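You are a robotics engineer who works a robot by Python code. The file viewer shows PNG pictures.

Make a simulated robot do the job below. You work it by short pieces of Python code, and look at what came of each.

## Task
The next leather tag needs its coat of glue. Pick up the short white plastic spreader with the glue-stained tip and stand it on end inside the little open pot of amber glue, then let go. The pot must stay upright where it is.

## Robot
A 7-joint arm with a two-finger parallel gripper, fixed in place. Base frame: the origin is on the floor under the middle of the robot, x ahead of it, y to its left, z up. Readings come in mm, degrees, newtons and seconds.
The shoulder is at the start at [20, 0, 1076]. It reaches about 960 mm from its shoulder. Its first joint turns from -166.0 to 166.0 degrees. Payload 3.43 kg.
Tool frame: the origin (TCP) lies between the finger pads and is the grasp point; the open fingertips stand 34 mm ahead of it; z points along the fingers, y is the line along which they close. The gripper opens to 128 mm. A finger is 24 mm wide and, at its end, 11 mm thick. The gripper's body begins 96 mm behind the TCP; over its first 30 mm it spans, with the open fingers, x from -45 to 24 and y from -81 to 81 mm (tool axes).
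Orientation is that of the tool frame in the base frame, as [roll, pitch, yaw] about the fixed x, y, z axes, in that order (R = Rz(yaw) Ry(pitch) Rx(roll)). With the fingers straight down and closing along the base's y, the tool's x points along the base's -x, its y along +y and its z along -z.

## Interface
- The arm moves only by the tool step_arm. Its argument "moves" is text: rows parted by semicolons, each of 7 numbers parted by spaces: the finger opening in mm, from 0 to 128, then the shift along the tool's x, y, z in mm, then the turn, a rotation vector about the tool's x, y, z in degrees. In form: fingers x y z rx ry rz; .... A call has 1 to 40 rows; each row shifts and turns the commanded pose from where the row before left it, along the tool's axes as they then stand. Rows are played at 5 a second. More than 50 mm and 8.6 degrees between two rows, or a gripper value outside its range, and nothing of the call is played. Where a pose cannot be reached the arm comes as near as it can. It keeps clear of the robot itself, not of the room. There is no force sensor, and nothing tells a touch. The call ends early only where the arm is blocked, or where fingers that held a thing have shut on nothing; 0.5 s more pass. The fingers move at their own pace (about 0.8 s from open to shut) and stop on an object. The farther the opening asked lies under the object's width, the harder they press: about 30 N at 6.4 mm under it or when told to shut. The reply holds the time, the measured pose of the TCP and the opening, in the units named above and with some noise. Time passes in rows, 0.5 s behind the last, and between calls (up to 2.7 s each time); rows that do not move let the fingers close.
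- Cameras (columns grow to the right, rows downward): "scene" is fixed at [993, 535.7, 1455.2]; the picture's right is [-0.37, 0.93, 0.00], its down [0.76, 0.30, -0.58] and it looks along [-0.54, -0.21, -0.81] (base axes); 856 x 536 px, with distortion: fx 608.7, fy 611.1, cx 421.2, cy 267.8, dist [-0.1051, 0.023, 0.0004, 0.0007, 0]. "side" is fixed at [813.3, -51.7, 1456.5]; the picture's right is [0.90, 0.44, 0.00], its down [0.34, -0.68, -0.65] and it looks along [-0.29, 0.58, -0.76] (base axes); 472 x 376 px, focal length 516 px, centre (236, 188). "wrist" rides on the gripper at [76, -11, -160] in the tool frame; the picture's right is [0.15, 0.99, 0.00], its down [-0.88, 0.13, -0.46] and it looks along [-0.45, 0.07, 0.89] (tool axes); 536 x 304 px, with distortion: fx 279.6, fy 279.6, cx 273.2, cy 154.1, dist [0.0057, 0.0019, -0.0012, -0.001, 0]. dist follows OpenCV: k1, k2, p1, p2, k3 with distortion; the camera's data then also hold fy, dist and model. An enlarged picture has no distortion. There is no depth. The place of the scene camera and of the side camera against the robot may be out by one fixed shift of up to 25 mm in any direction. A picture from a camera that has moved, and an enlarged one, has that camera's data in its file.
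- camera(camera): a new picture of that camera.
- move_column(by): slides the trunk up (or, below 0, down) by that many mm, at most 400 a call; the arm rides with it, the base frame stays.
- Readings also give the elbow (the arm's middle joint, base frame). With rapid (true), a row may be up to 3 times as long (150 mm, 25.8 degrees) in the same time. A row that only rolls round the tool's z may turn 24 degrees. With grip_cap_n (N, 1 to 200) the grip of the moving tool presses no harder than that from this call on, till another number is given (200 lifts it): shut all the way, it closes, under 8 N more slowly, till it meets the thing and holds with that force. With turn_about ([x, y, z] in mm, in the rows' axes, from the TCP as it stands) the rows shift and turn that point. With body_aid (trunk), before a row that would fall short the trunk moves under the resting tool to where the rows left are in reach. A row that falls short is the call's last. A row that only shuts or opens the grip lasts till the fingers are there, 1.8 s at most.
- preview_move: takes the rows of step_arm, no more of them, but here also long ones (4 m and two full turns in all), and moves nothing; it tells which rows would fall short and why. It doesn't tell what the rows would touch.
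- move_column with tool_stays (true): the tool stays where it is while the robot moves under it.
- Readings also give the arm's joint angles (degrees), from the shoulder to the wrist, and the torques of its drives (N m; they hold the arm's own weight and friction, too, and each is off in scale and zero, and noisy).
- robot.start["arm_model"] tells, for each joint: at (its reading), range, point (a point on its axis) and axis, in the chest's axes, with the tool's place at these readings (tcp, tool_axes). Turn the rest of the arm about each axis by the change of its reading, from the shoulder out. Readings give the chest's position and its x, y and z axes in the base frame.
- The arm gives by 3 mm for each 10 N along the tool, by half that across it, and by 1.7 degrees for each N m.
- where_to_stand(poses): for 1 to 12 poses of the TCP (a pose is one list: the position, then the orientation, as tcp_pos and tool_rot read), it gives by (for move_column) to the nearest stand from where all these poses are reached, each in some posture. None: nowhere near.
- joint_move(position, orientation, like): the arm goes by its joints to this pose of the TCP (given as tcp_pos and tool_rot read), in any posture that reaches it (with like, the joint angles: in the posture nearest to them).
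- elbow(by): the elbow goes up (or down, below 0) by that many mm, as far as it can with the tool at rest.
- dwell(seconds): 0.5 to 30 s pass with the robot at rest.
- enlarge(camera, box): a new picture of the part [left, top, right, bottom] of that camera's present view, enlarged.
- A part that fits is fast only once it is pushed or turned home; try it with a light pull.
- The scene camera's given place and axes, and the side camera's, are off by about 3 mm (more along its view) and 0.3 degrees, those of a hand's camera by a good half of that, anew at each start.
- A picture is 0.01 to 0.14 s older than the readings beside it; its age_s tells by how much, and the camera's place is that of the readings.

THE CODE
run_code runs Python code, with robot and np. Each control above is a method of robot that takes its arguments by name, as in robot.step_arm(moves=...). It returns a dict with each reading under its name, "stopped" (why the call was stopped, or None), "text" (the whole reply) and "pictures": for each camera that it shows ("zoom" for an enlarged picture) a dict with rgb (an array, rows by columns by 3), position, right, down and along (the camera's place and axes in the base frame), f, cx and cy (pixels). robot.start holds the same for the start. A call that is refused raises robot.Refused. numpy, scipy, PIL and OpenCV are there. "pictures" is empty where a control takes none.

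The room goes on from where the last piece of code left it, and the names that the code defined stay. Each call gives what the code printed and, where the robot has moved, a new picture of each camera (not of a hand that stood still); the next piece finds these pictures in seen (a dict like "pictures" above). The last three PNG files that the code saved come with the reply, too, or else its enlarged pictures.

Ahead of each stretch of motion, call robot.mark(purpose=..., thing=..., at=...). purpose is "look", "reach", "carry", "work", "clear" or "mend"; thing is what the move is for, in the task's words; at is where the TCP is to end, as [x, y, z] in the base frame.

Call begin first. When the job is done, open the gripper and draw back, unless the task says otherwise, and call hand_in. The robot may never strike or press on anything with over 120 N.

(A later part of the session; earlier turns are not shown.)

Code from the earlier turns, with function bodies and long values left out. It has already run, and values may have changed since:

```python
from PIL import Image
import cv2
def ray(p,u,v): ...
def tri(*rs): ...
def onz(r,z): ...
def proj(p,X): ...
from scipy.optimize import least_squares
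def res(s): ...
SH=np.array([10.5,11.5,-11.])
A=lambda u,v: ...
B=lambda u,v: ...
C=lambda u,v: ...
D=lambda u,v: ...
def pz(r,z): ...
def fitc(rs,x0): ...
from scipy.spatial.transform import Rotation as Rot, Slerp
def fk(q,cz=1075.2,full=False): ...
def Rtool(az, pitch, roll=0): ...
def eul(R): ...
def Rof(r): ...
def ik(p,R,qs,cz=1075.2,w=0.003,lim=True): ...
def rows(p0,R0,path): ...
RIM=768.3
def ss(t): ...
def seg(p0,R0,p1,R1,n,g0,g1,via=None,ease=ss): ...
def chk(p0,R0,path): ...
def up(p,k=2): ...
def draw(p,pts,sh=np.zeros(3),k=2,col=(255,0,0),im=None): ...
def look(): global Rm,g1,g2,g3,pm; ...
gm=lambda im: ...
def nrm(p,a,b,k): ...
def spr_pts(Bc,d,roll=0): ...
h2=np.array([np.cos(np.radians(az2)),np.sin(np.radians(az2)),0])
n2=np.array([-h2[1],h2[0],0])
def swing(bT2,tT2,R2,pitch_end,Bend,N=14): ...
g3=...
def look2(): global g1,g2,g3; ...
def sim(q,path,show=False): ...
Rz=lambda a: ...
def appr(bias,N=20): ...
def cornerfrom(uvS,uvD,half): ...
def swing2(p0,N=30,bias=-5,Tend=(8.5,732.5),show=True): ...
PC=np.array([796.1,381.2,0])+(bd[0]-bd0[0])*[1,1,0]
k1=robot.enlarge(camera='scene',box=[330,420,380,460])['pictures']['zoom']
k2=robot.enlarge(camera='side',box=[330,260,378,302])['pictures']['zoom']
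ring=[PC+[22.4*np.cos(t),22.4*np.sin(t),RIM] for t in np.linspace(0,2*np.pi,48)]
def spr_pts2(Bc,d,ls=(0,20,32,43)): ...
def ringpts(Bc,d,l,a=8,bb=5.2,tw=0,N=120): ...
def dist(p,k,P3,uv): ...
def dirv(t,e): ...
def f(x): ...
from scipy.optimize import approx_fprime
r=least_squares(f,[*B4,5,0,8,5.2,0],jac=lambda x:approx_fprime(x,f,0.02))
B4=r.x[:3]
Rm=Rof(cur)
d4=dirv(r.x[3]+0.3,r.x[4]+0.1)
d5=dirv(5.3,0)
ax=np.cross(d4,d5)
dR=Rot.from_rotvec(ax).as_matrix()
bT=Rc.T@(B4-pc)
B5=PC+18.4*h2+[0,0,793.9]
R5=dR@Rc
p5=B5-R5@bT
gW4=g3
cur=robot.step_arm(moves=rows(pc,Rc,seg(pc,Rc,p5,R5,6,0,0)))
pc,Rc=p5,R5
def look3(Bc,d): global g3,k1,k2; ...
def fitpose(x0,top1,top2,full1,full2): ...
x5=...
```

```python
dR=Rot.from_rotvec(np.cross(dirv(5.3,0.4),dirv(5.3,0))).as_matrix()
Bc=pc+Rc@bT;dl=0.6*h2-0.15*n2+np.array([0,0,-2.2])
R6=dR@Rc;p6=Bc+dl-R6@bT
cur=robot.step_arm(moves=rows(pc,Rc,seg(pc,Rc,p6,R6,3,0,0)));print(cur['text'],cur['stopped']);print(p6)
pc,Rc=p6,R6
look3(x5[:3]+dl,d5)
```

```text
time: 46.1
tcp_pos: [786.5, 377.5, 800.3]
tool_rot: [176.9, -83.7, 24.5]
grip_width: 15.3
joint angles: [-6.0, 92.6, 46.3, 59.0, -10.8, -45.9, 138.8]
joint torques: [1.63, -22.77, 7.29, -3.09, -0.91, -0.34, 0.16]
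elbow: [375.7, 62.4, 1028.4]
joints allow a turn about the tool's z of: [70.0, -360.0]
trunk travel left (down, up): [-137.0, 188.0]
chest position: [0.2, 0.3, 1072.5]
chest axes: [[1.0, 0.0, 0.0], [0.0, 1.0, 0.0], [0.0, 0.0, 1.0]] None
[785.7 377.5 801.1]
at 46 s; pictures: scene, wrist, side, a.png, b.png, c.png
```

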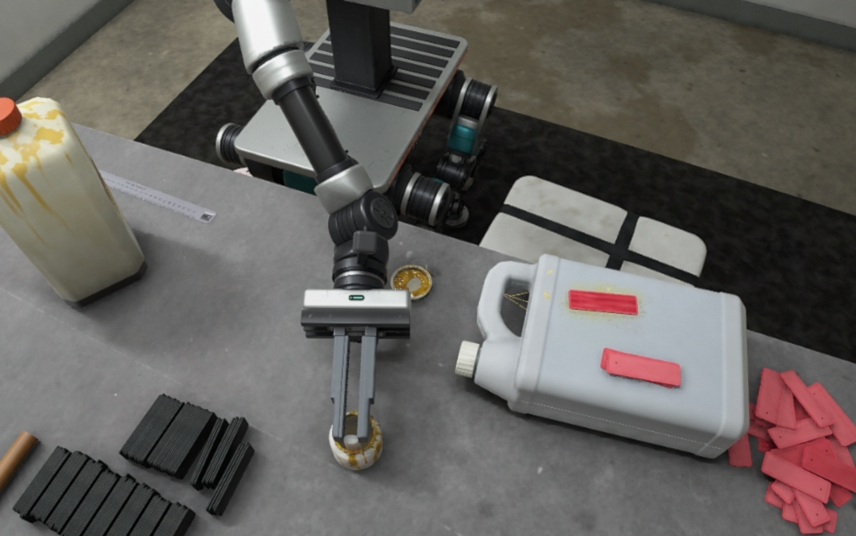

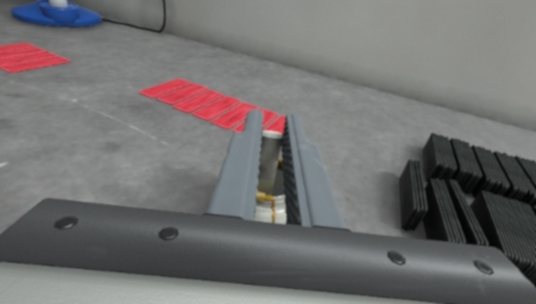

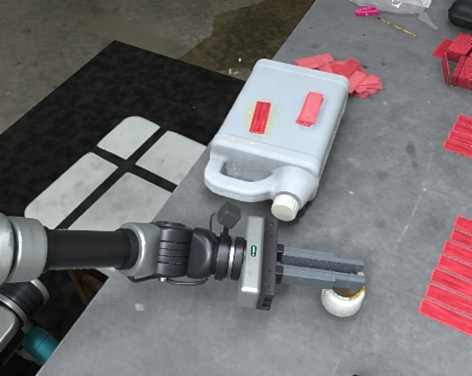

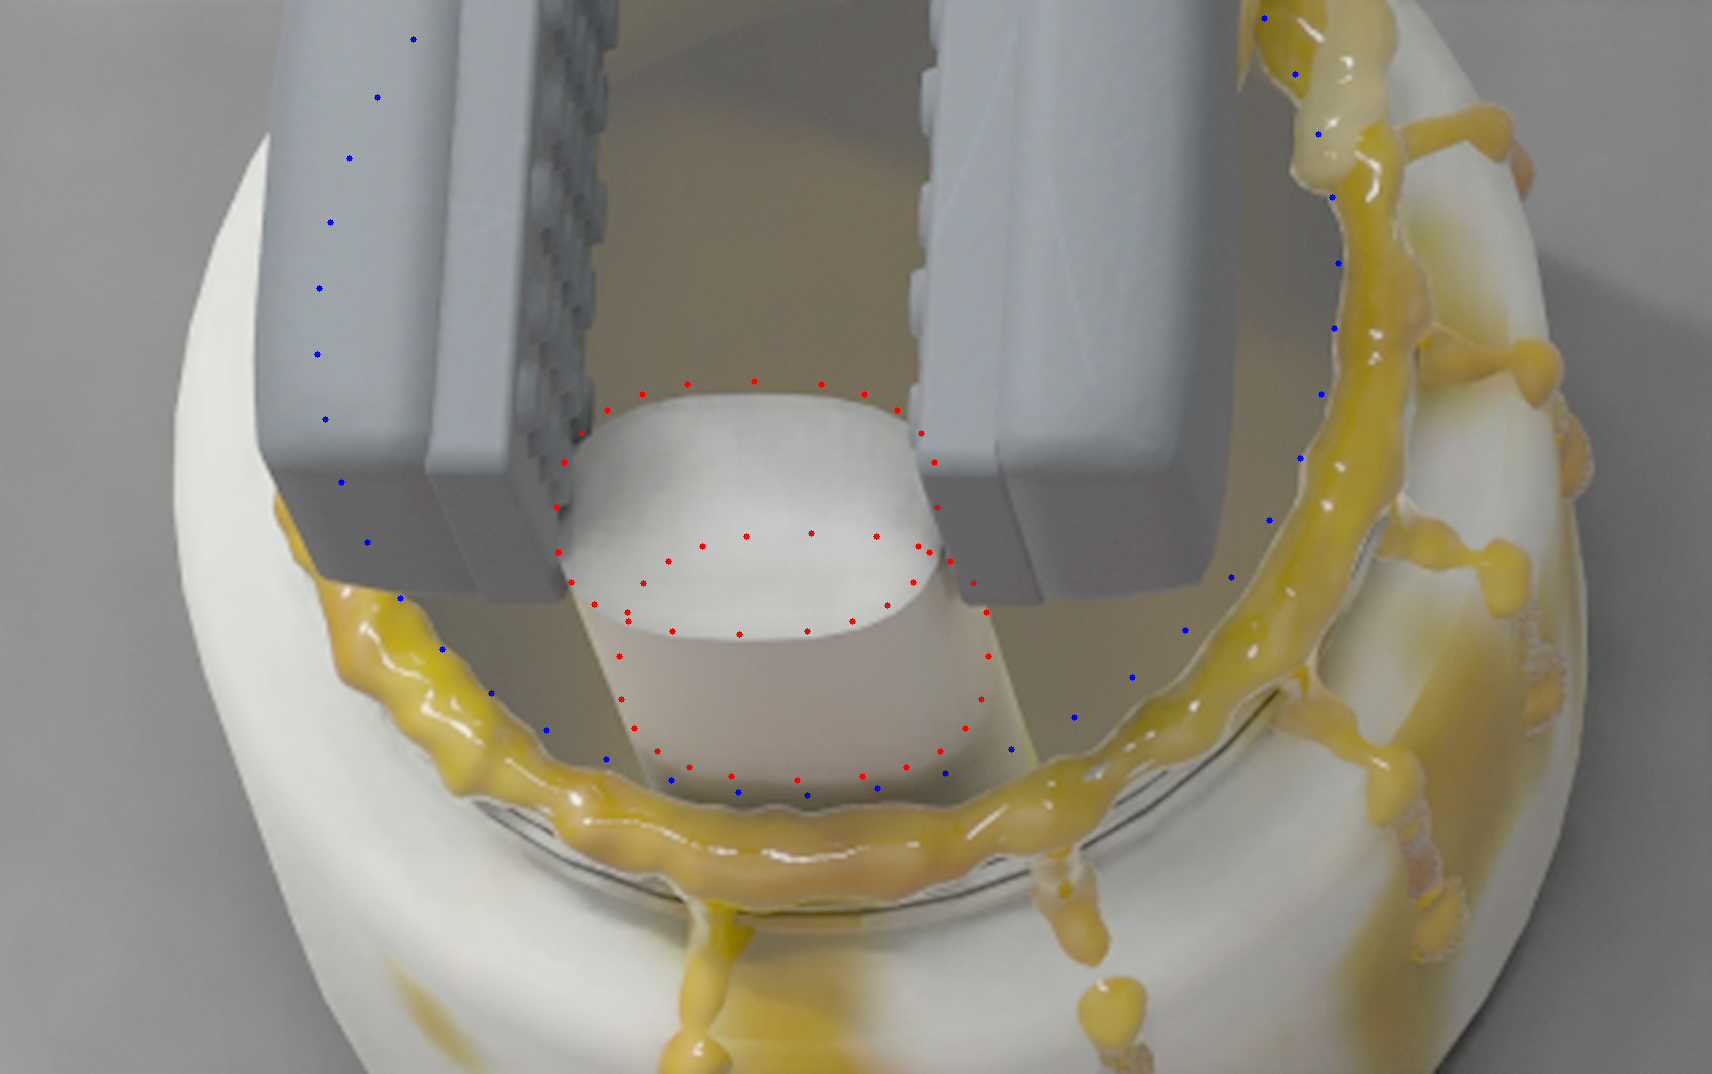

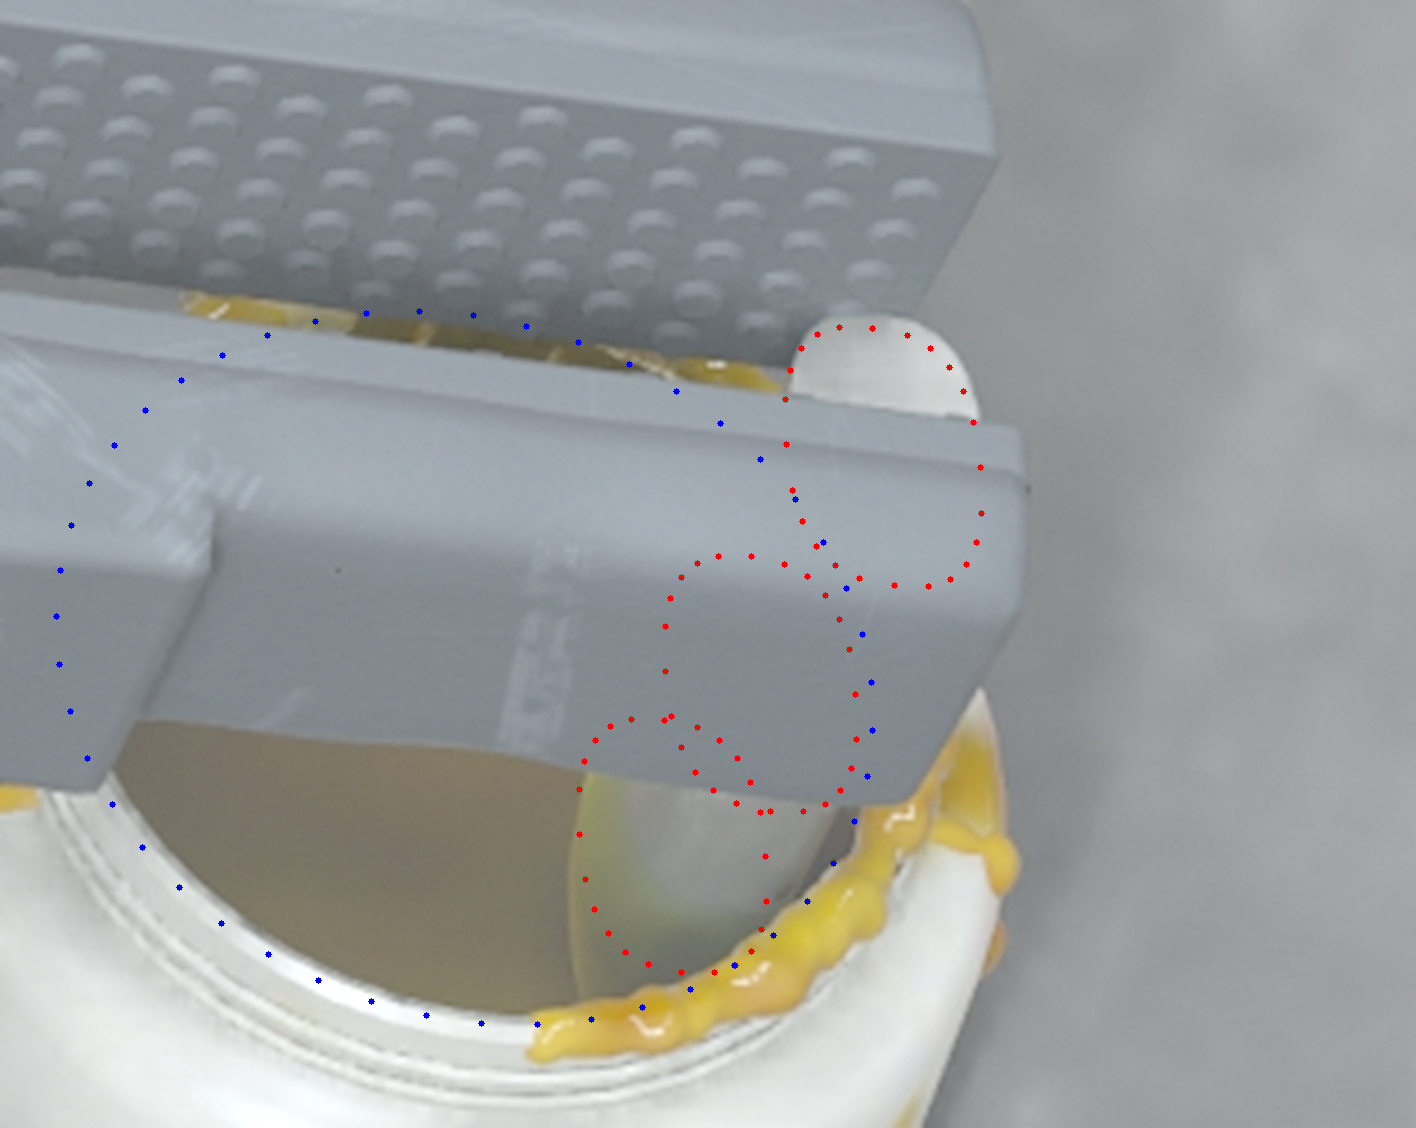

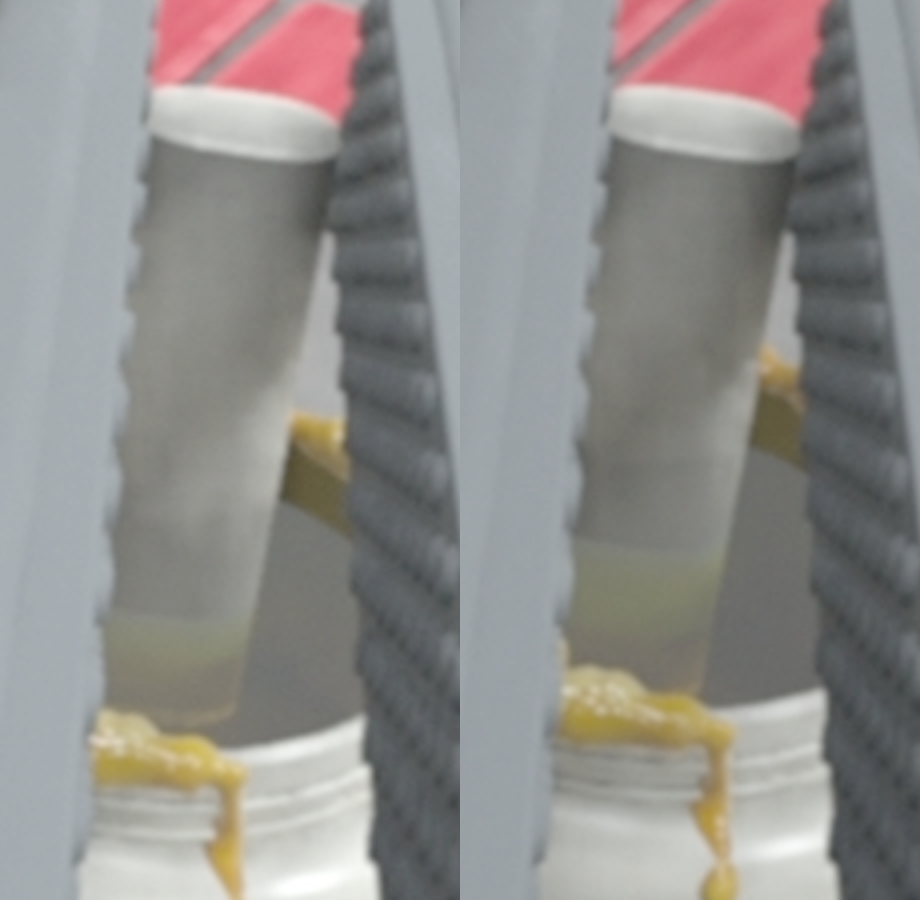

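```python
PC=PC+0.75*h2
ring=[PC+[22.4*np.cos(t),22.4*np.sin(t),RIM] for t in np.linspace(0,2*np.pi,48)]
x6=fitpose(x5,[(757,393),(647,405),(590,442),(559,540),(607,612),(747,640),(857,626),(929,572),(877,407)],[(791,385),(814,335),(874,315),(939,338),(978,410)],[(572,600),(655,790),(983,607),(1025,735)],[(839,810),(785,895)])
p7=pc-1.2*d5
gW4=g3
cur=robot.step_arm(moves=rows(pc,Rc,seg(pc,Rc,p7,Rc,2,0,0)));print(cur['text'],cur['stopped']);print(p7)
pc=p7
look3(x6[:3]-1.2*d5,d5)
```

```text
[813.18, 388.7, 793.16, 5.51, 0.56, 0.96] [ 1.8  0.3  4.1  0.9  4.3 -0.5  0.5  3.6  2.3 -4.8  0.3 -2.4 -2.   0.8 -3.7  3.1  3.4  1.2 -3.   3.1]
butt 18.277362726969674 0.3488937053559356 rim 15.878932971967389 0.10715262654730226 tip 11.699774893865058 -0.3140705425721556 724.9807727776035
time: 46.5
tcp_pos: [786.5, 377.4, 800.1]
tool_rot: [177.0, -83.9, 24.2]
grip_width: 15.3
joint angles: [-6.0, 92.7, 46.3, 58.9, -11.0, -46.0, 138.9]
joint torques: [1.18, -21.32, 6.55, -2.76, -0.63, -0.21, 0.13]
elbow: [374.9, 62.5, 1032.7]
joints allow a turn about the tool's z of: [70.0, -360.0]
trunk travel left (down, up): [-137.0, 188.0]
chest position: [0.1, 0.2, 1072.5]
chest axes: [[1.0, 0.0, 0.0001], [0.0, 1.0, 0.0001], [-0.0001, -0.0001, 1.0]] None
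[785.6 377.5 799.9]
at 47 s; pictures: scene, wrist, side, a.png, b.png, c.png
```

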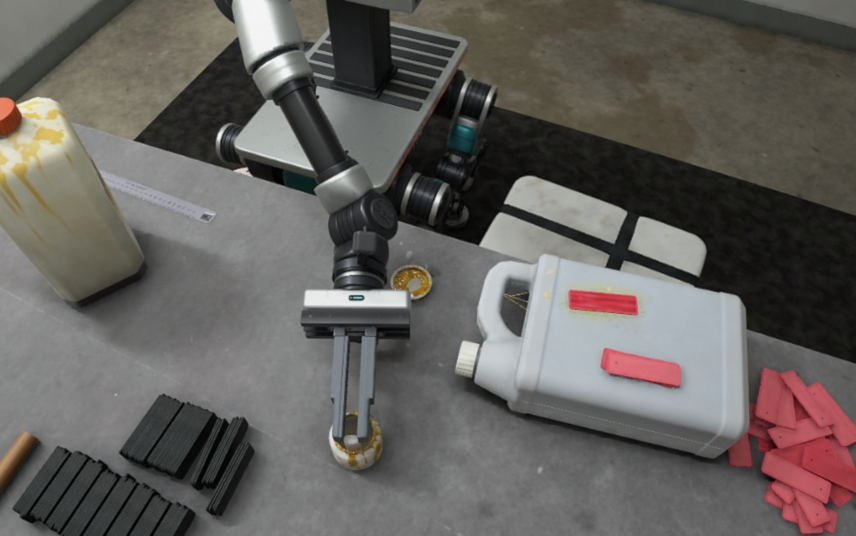

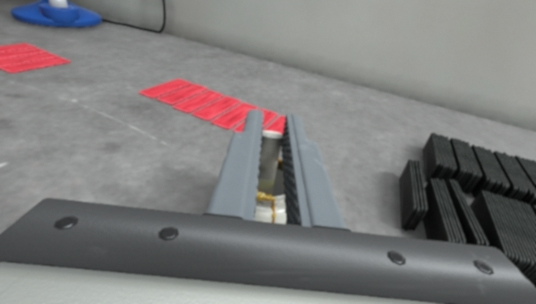

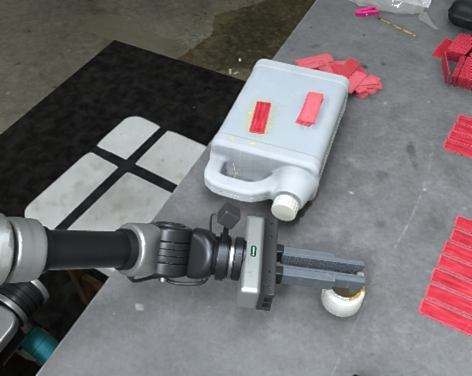

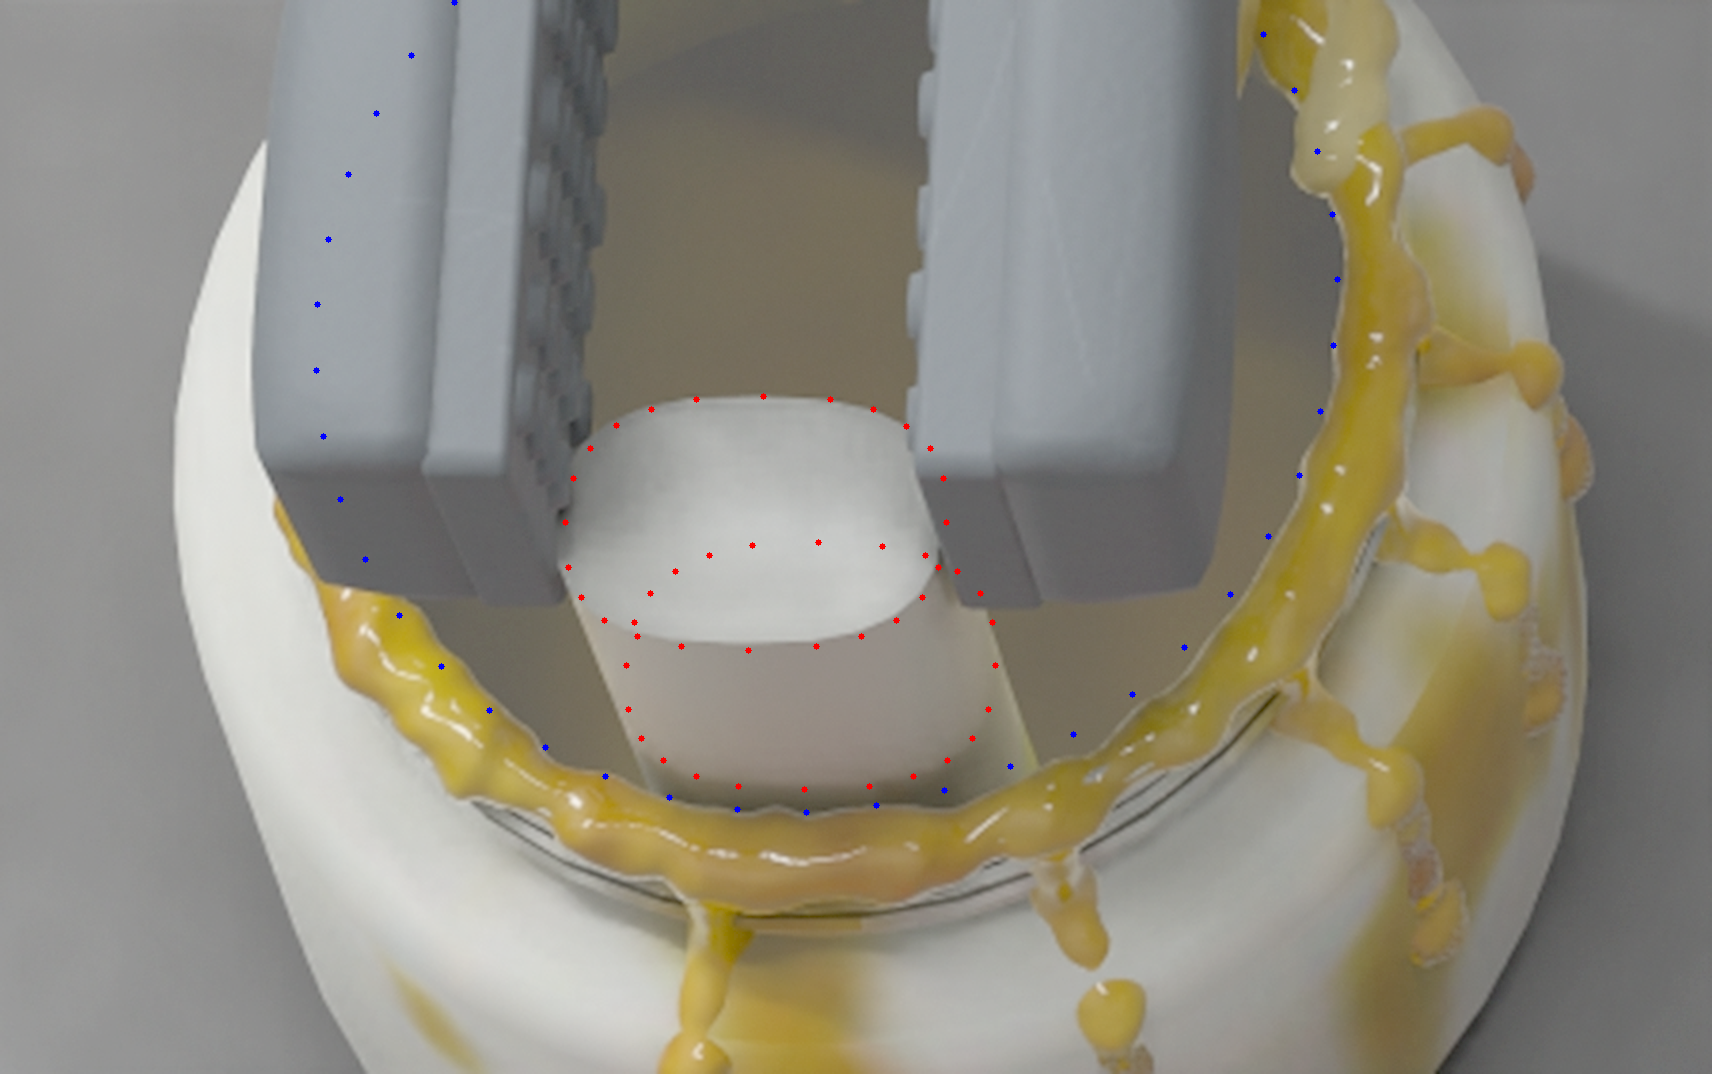

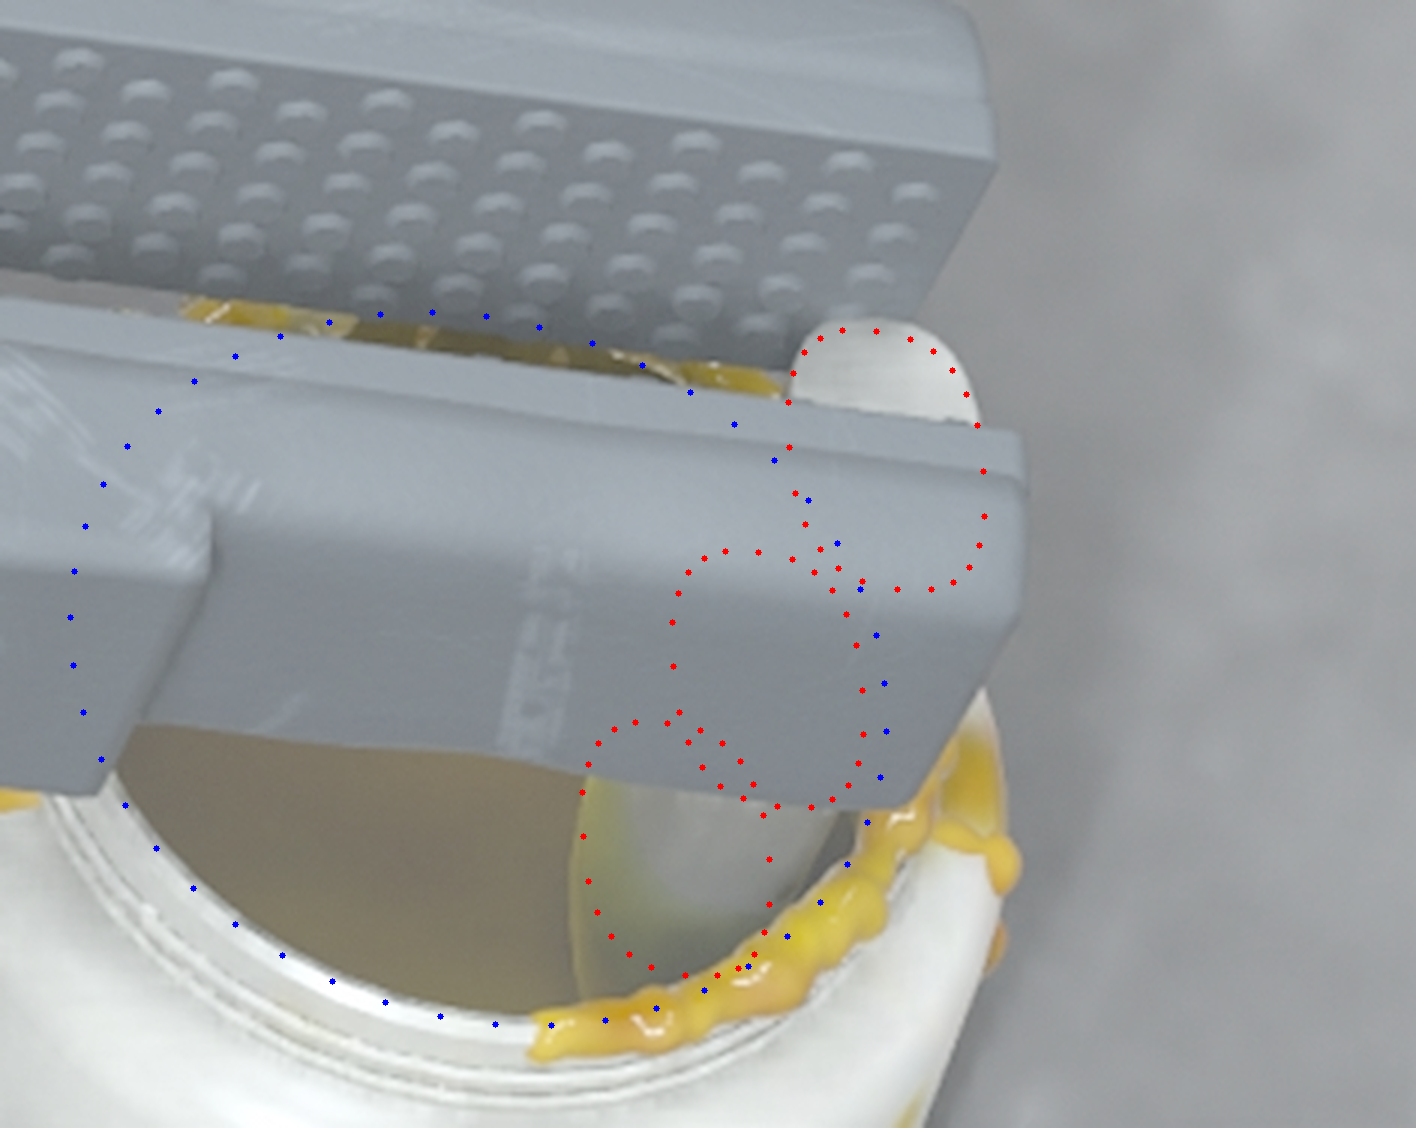

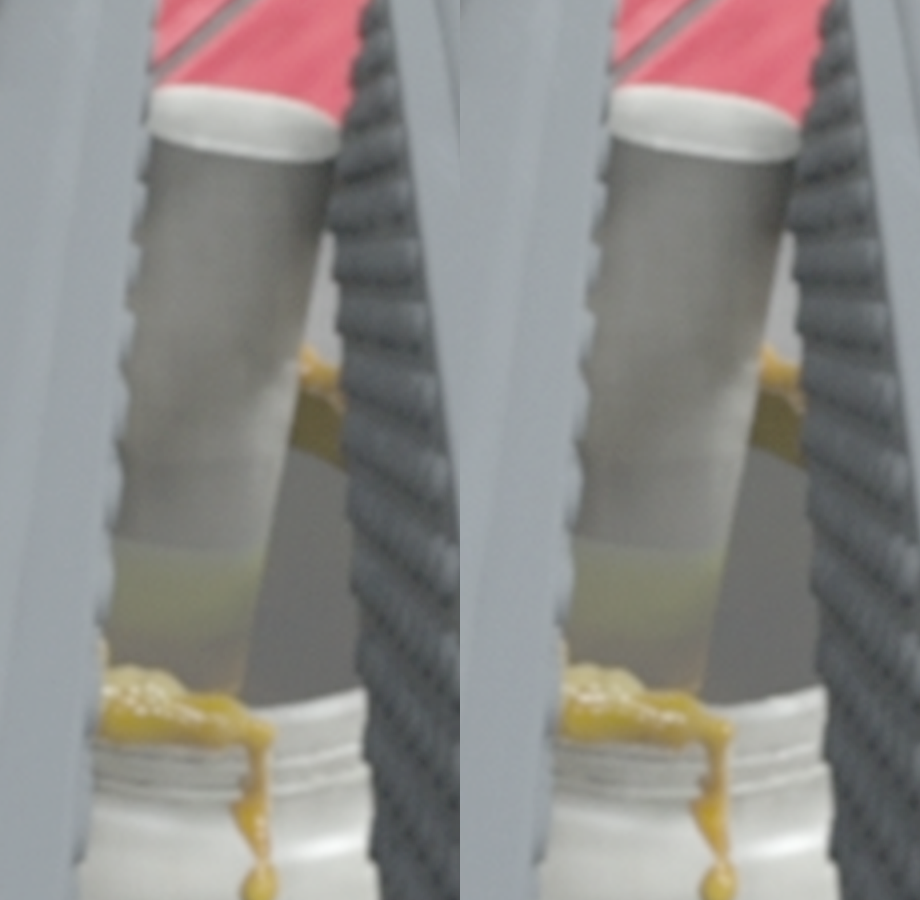

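```python
pD=pc-75*h2+np.array([0,0,90.])
robot.mark(purpose='clear',thing='white plastic spreader standing in the glue pot',at=[float(v) for v in pD])
cur=robot.step_arm(moves=rows(pc,Rc,[(19,pc,Rc),(19,pc,Rc),(23,pc,Rc),(32,pc,Rc)]));print(cur['text'],cur['stopped'])
look3(x6[:3]-0.5*d5,d5)
```

```text
time: 47.9
tcp_pos: [785.2, 377.8, 799.1]
tool_rot: [177.0, -83.5, 24.3]
grip_width: 31.8
joint angles: [-6.0, 92.6, 46.3, 59.0, -10.5, -45.7, 138.6]
joint torques: [1.59, -22.74, 6.93, -2.9, -0.85, -0.43, 0.14]
elbow: [374.9, 62.5, 1032.7]
joints allow a turn about the tool's z of: [70.0, -360.0]
trunk travel left (down, up): [-137.0, 188.0]
chest position: [0.2, 0.3, 1072.5]
chest axes: [[1.0, 0.0, 0.0], [0.0, 1.0, 0.0], [0.0, 0.0, 1.0]] None
at 48 s; pictures: scene, wrist, side, a.png, b.png, c.png
```

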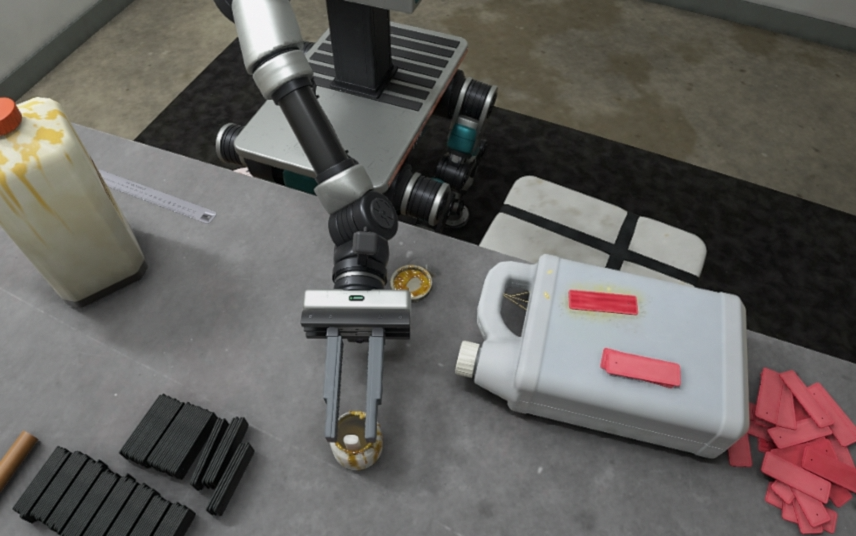

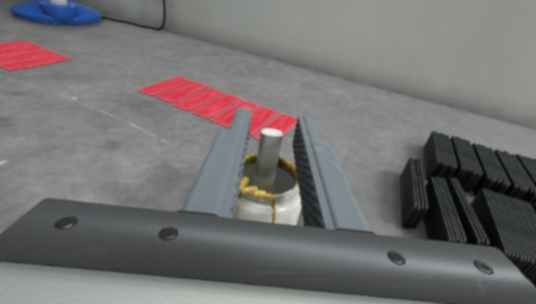

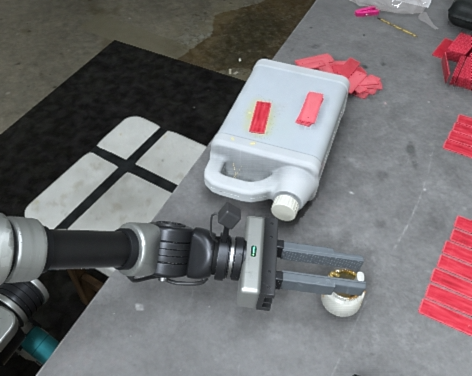

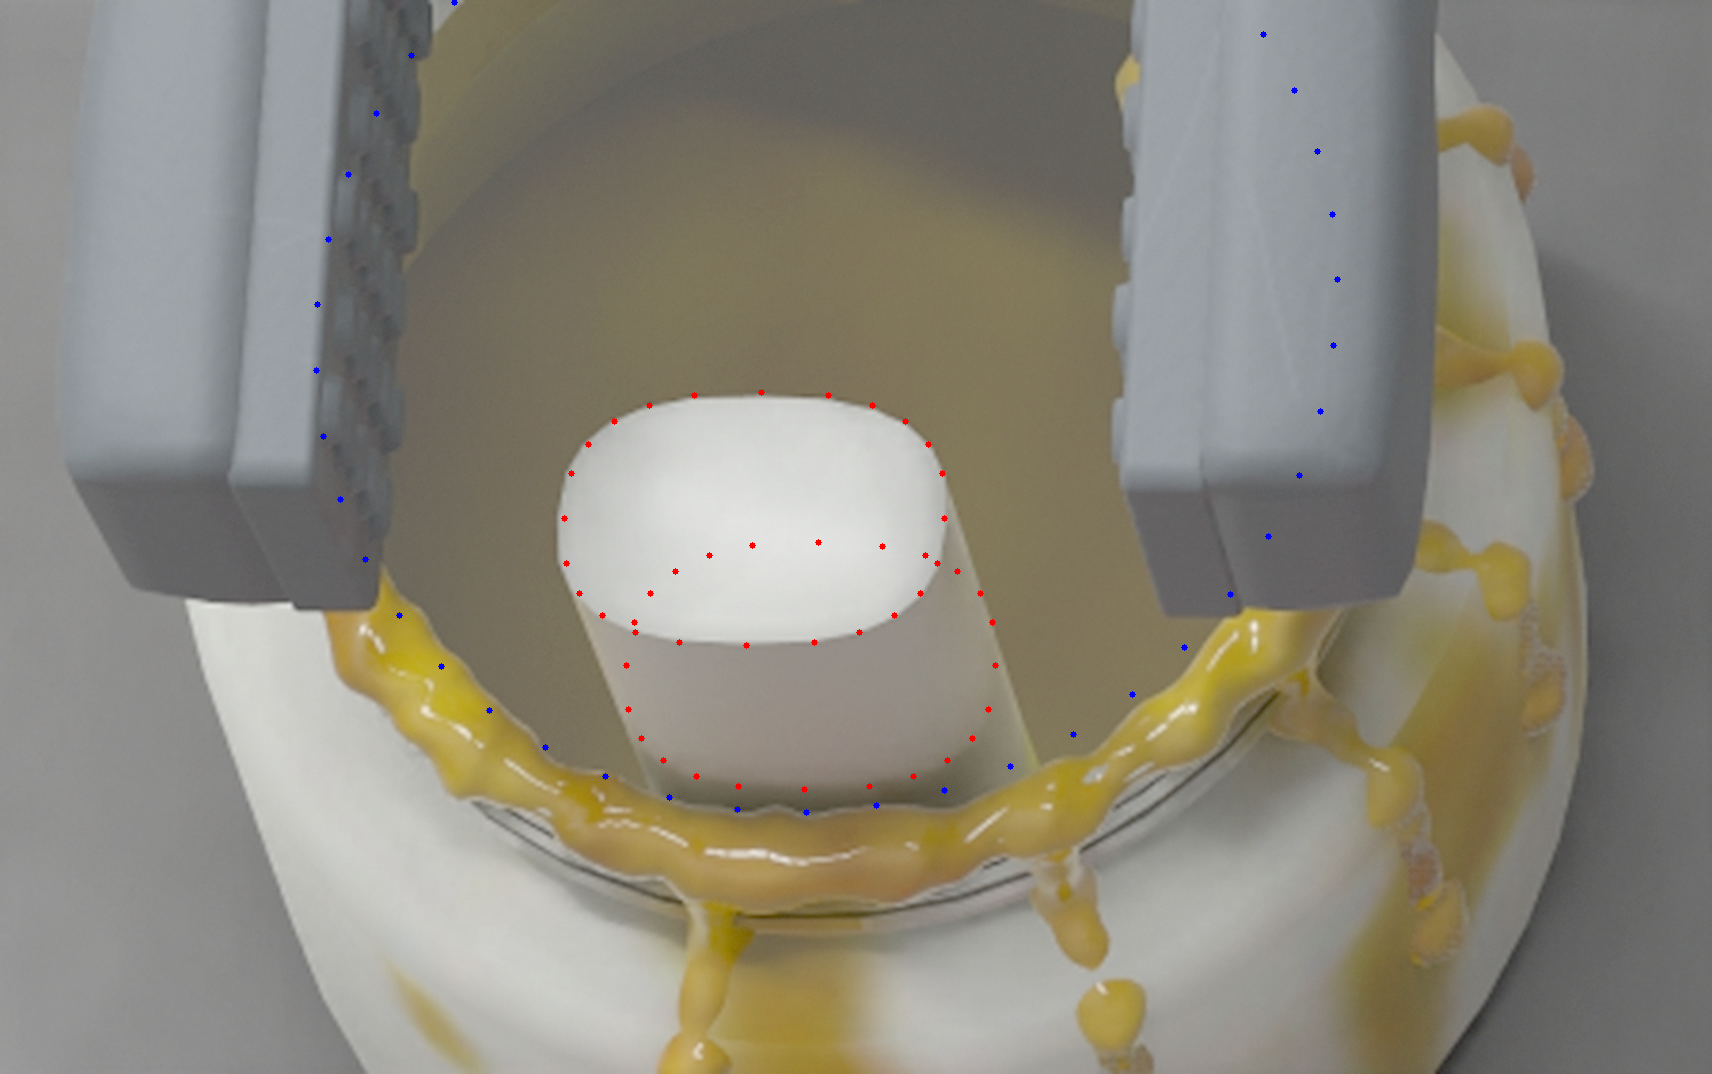

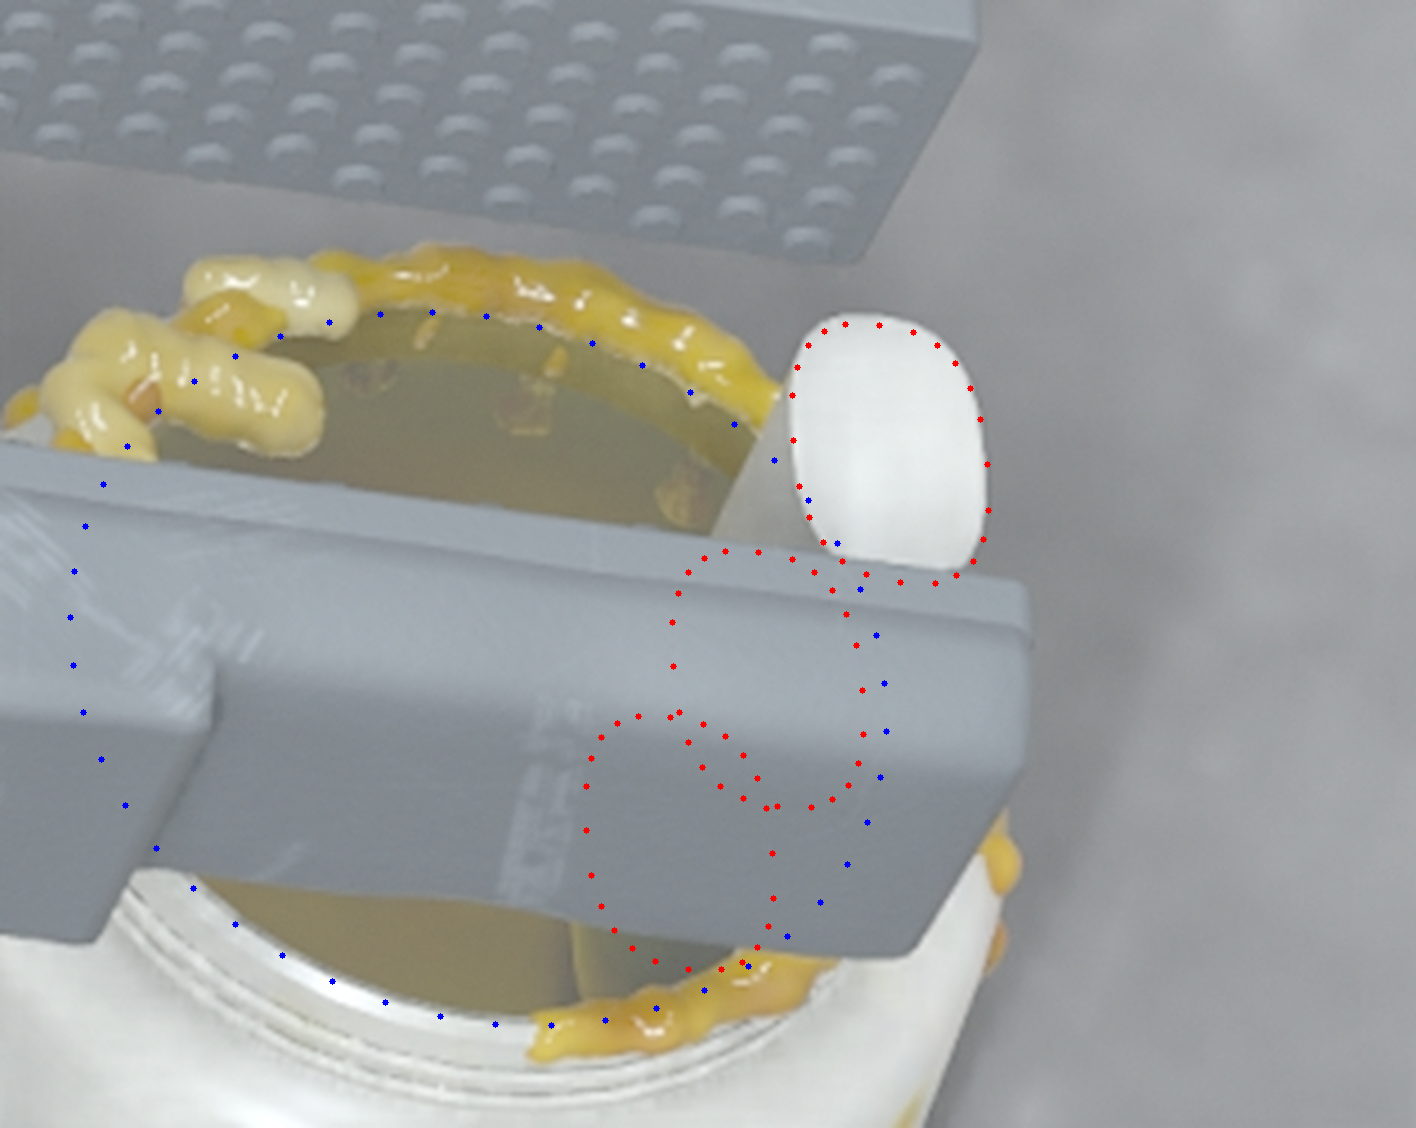

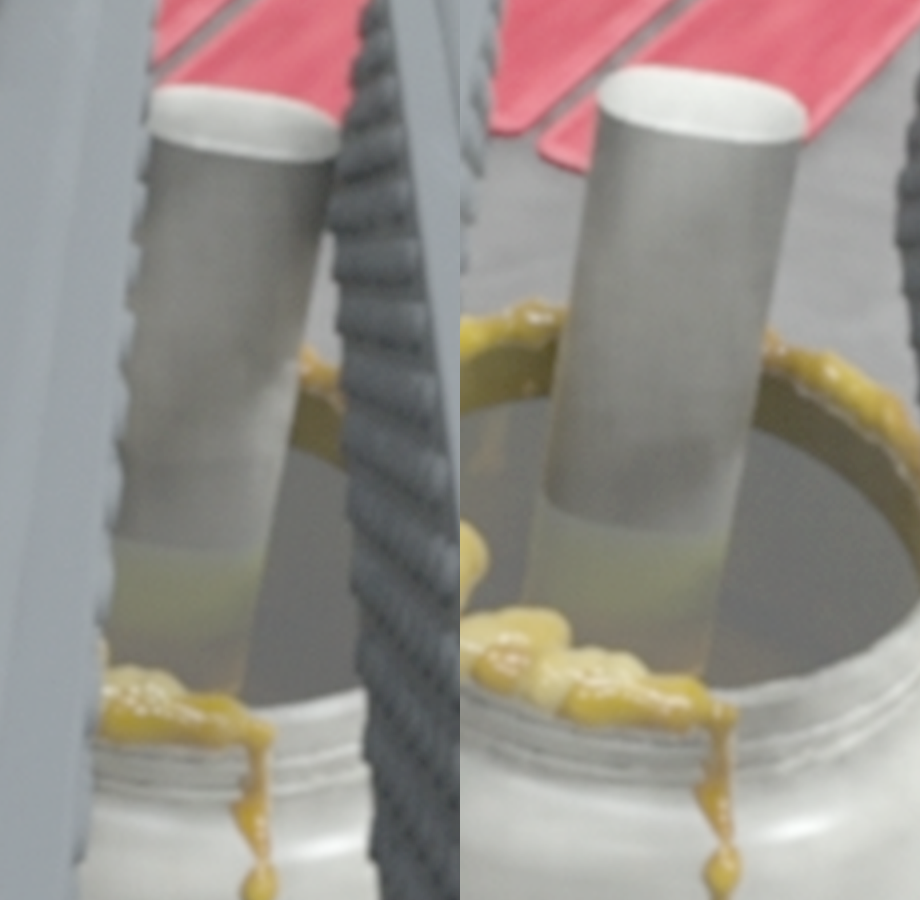

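```python
pth=seg(pc,Rc,pD,Rc,10,40,70,via=pc-25*h2+np.array([0,0,50.]))
pv=robot.preview_move(moves=rows(pc,Rc,pth))['text'];print(pv)
if pv.startswith('every'):
    cur=robot.step_arm(moves=rows(pc,Rc,pth));print(cur['text'],cur['stopped']);pc=pD
    cur=robot.dwell(seconds=2)
look3(x6[:3]-0.5*d5,d5)
Image.fromarray(up(robot.enlarge(camera='wrist',box=[205,155,315,235])['pictures']['zoom'])).save('c.png')
```

```text
every row is in reach
time: 50.5
tcp_pos: [716.8, 349.6, 889.2]
tool_rot: [176.8, -83.9, 24.4]
grip_width: 70.1
joint angles: [3.5, 76.2, 48.0, 89.7, -2.8, -58.2, 134.2]
joint torques: [1.96, -20.88, 8.54, -2.24, -1.15, -0.43, 0.17]
elbow: [377.7, 2.6, 1132.8]
joints allow a turn about the tool's z of: [90.0, -360.0]
trunk travel left (down, up): [-137.0, 188.0]
chest position: [-0.2, 0.1, 1072.7]
chest axes: [[1.0, 0.0, 0.0], [0.0, 1.0, 0.0], [0.0, 0.0, 1.0]] None
at 53 s; pictures: scene, wrist, side, a.png, b.png, c.png
```

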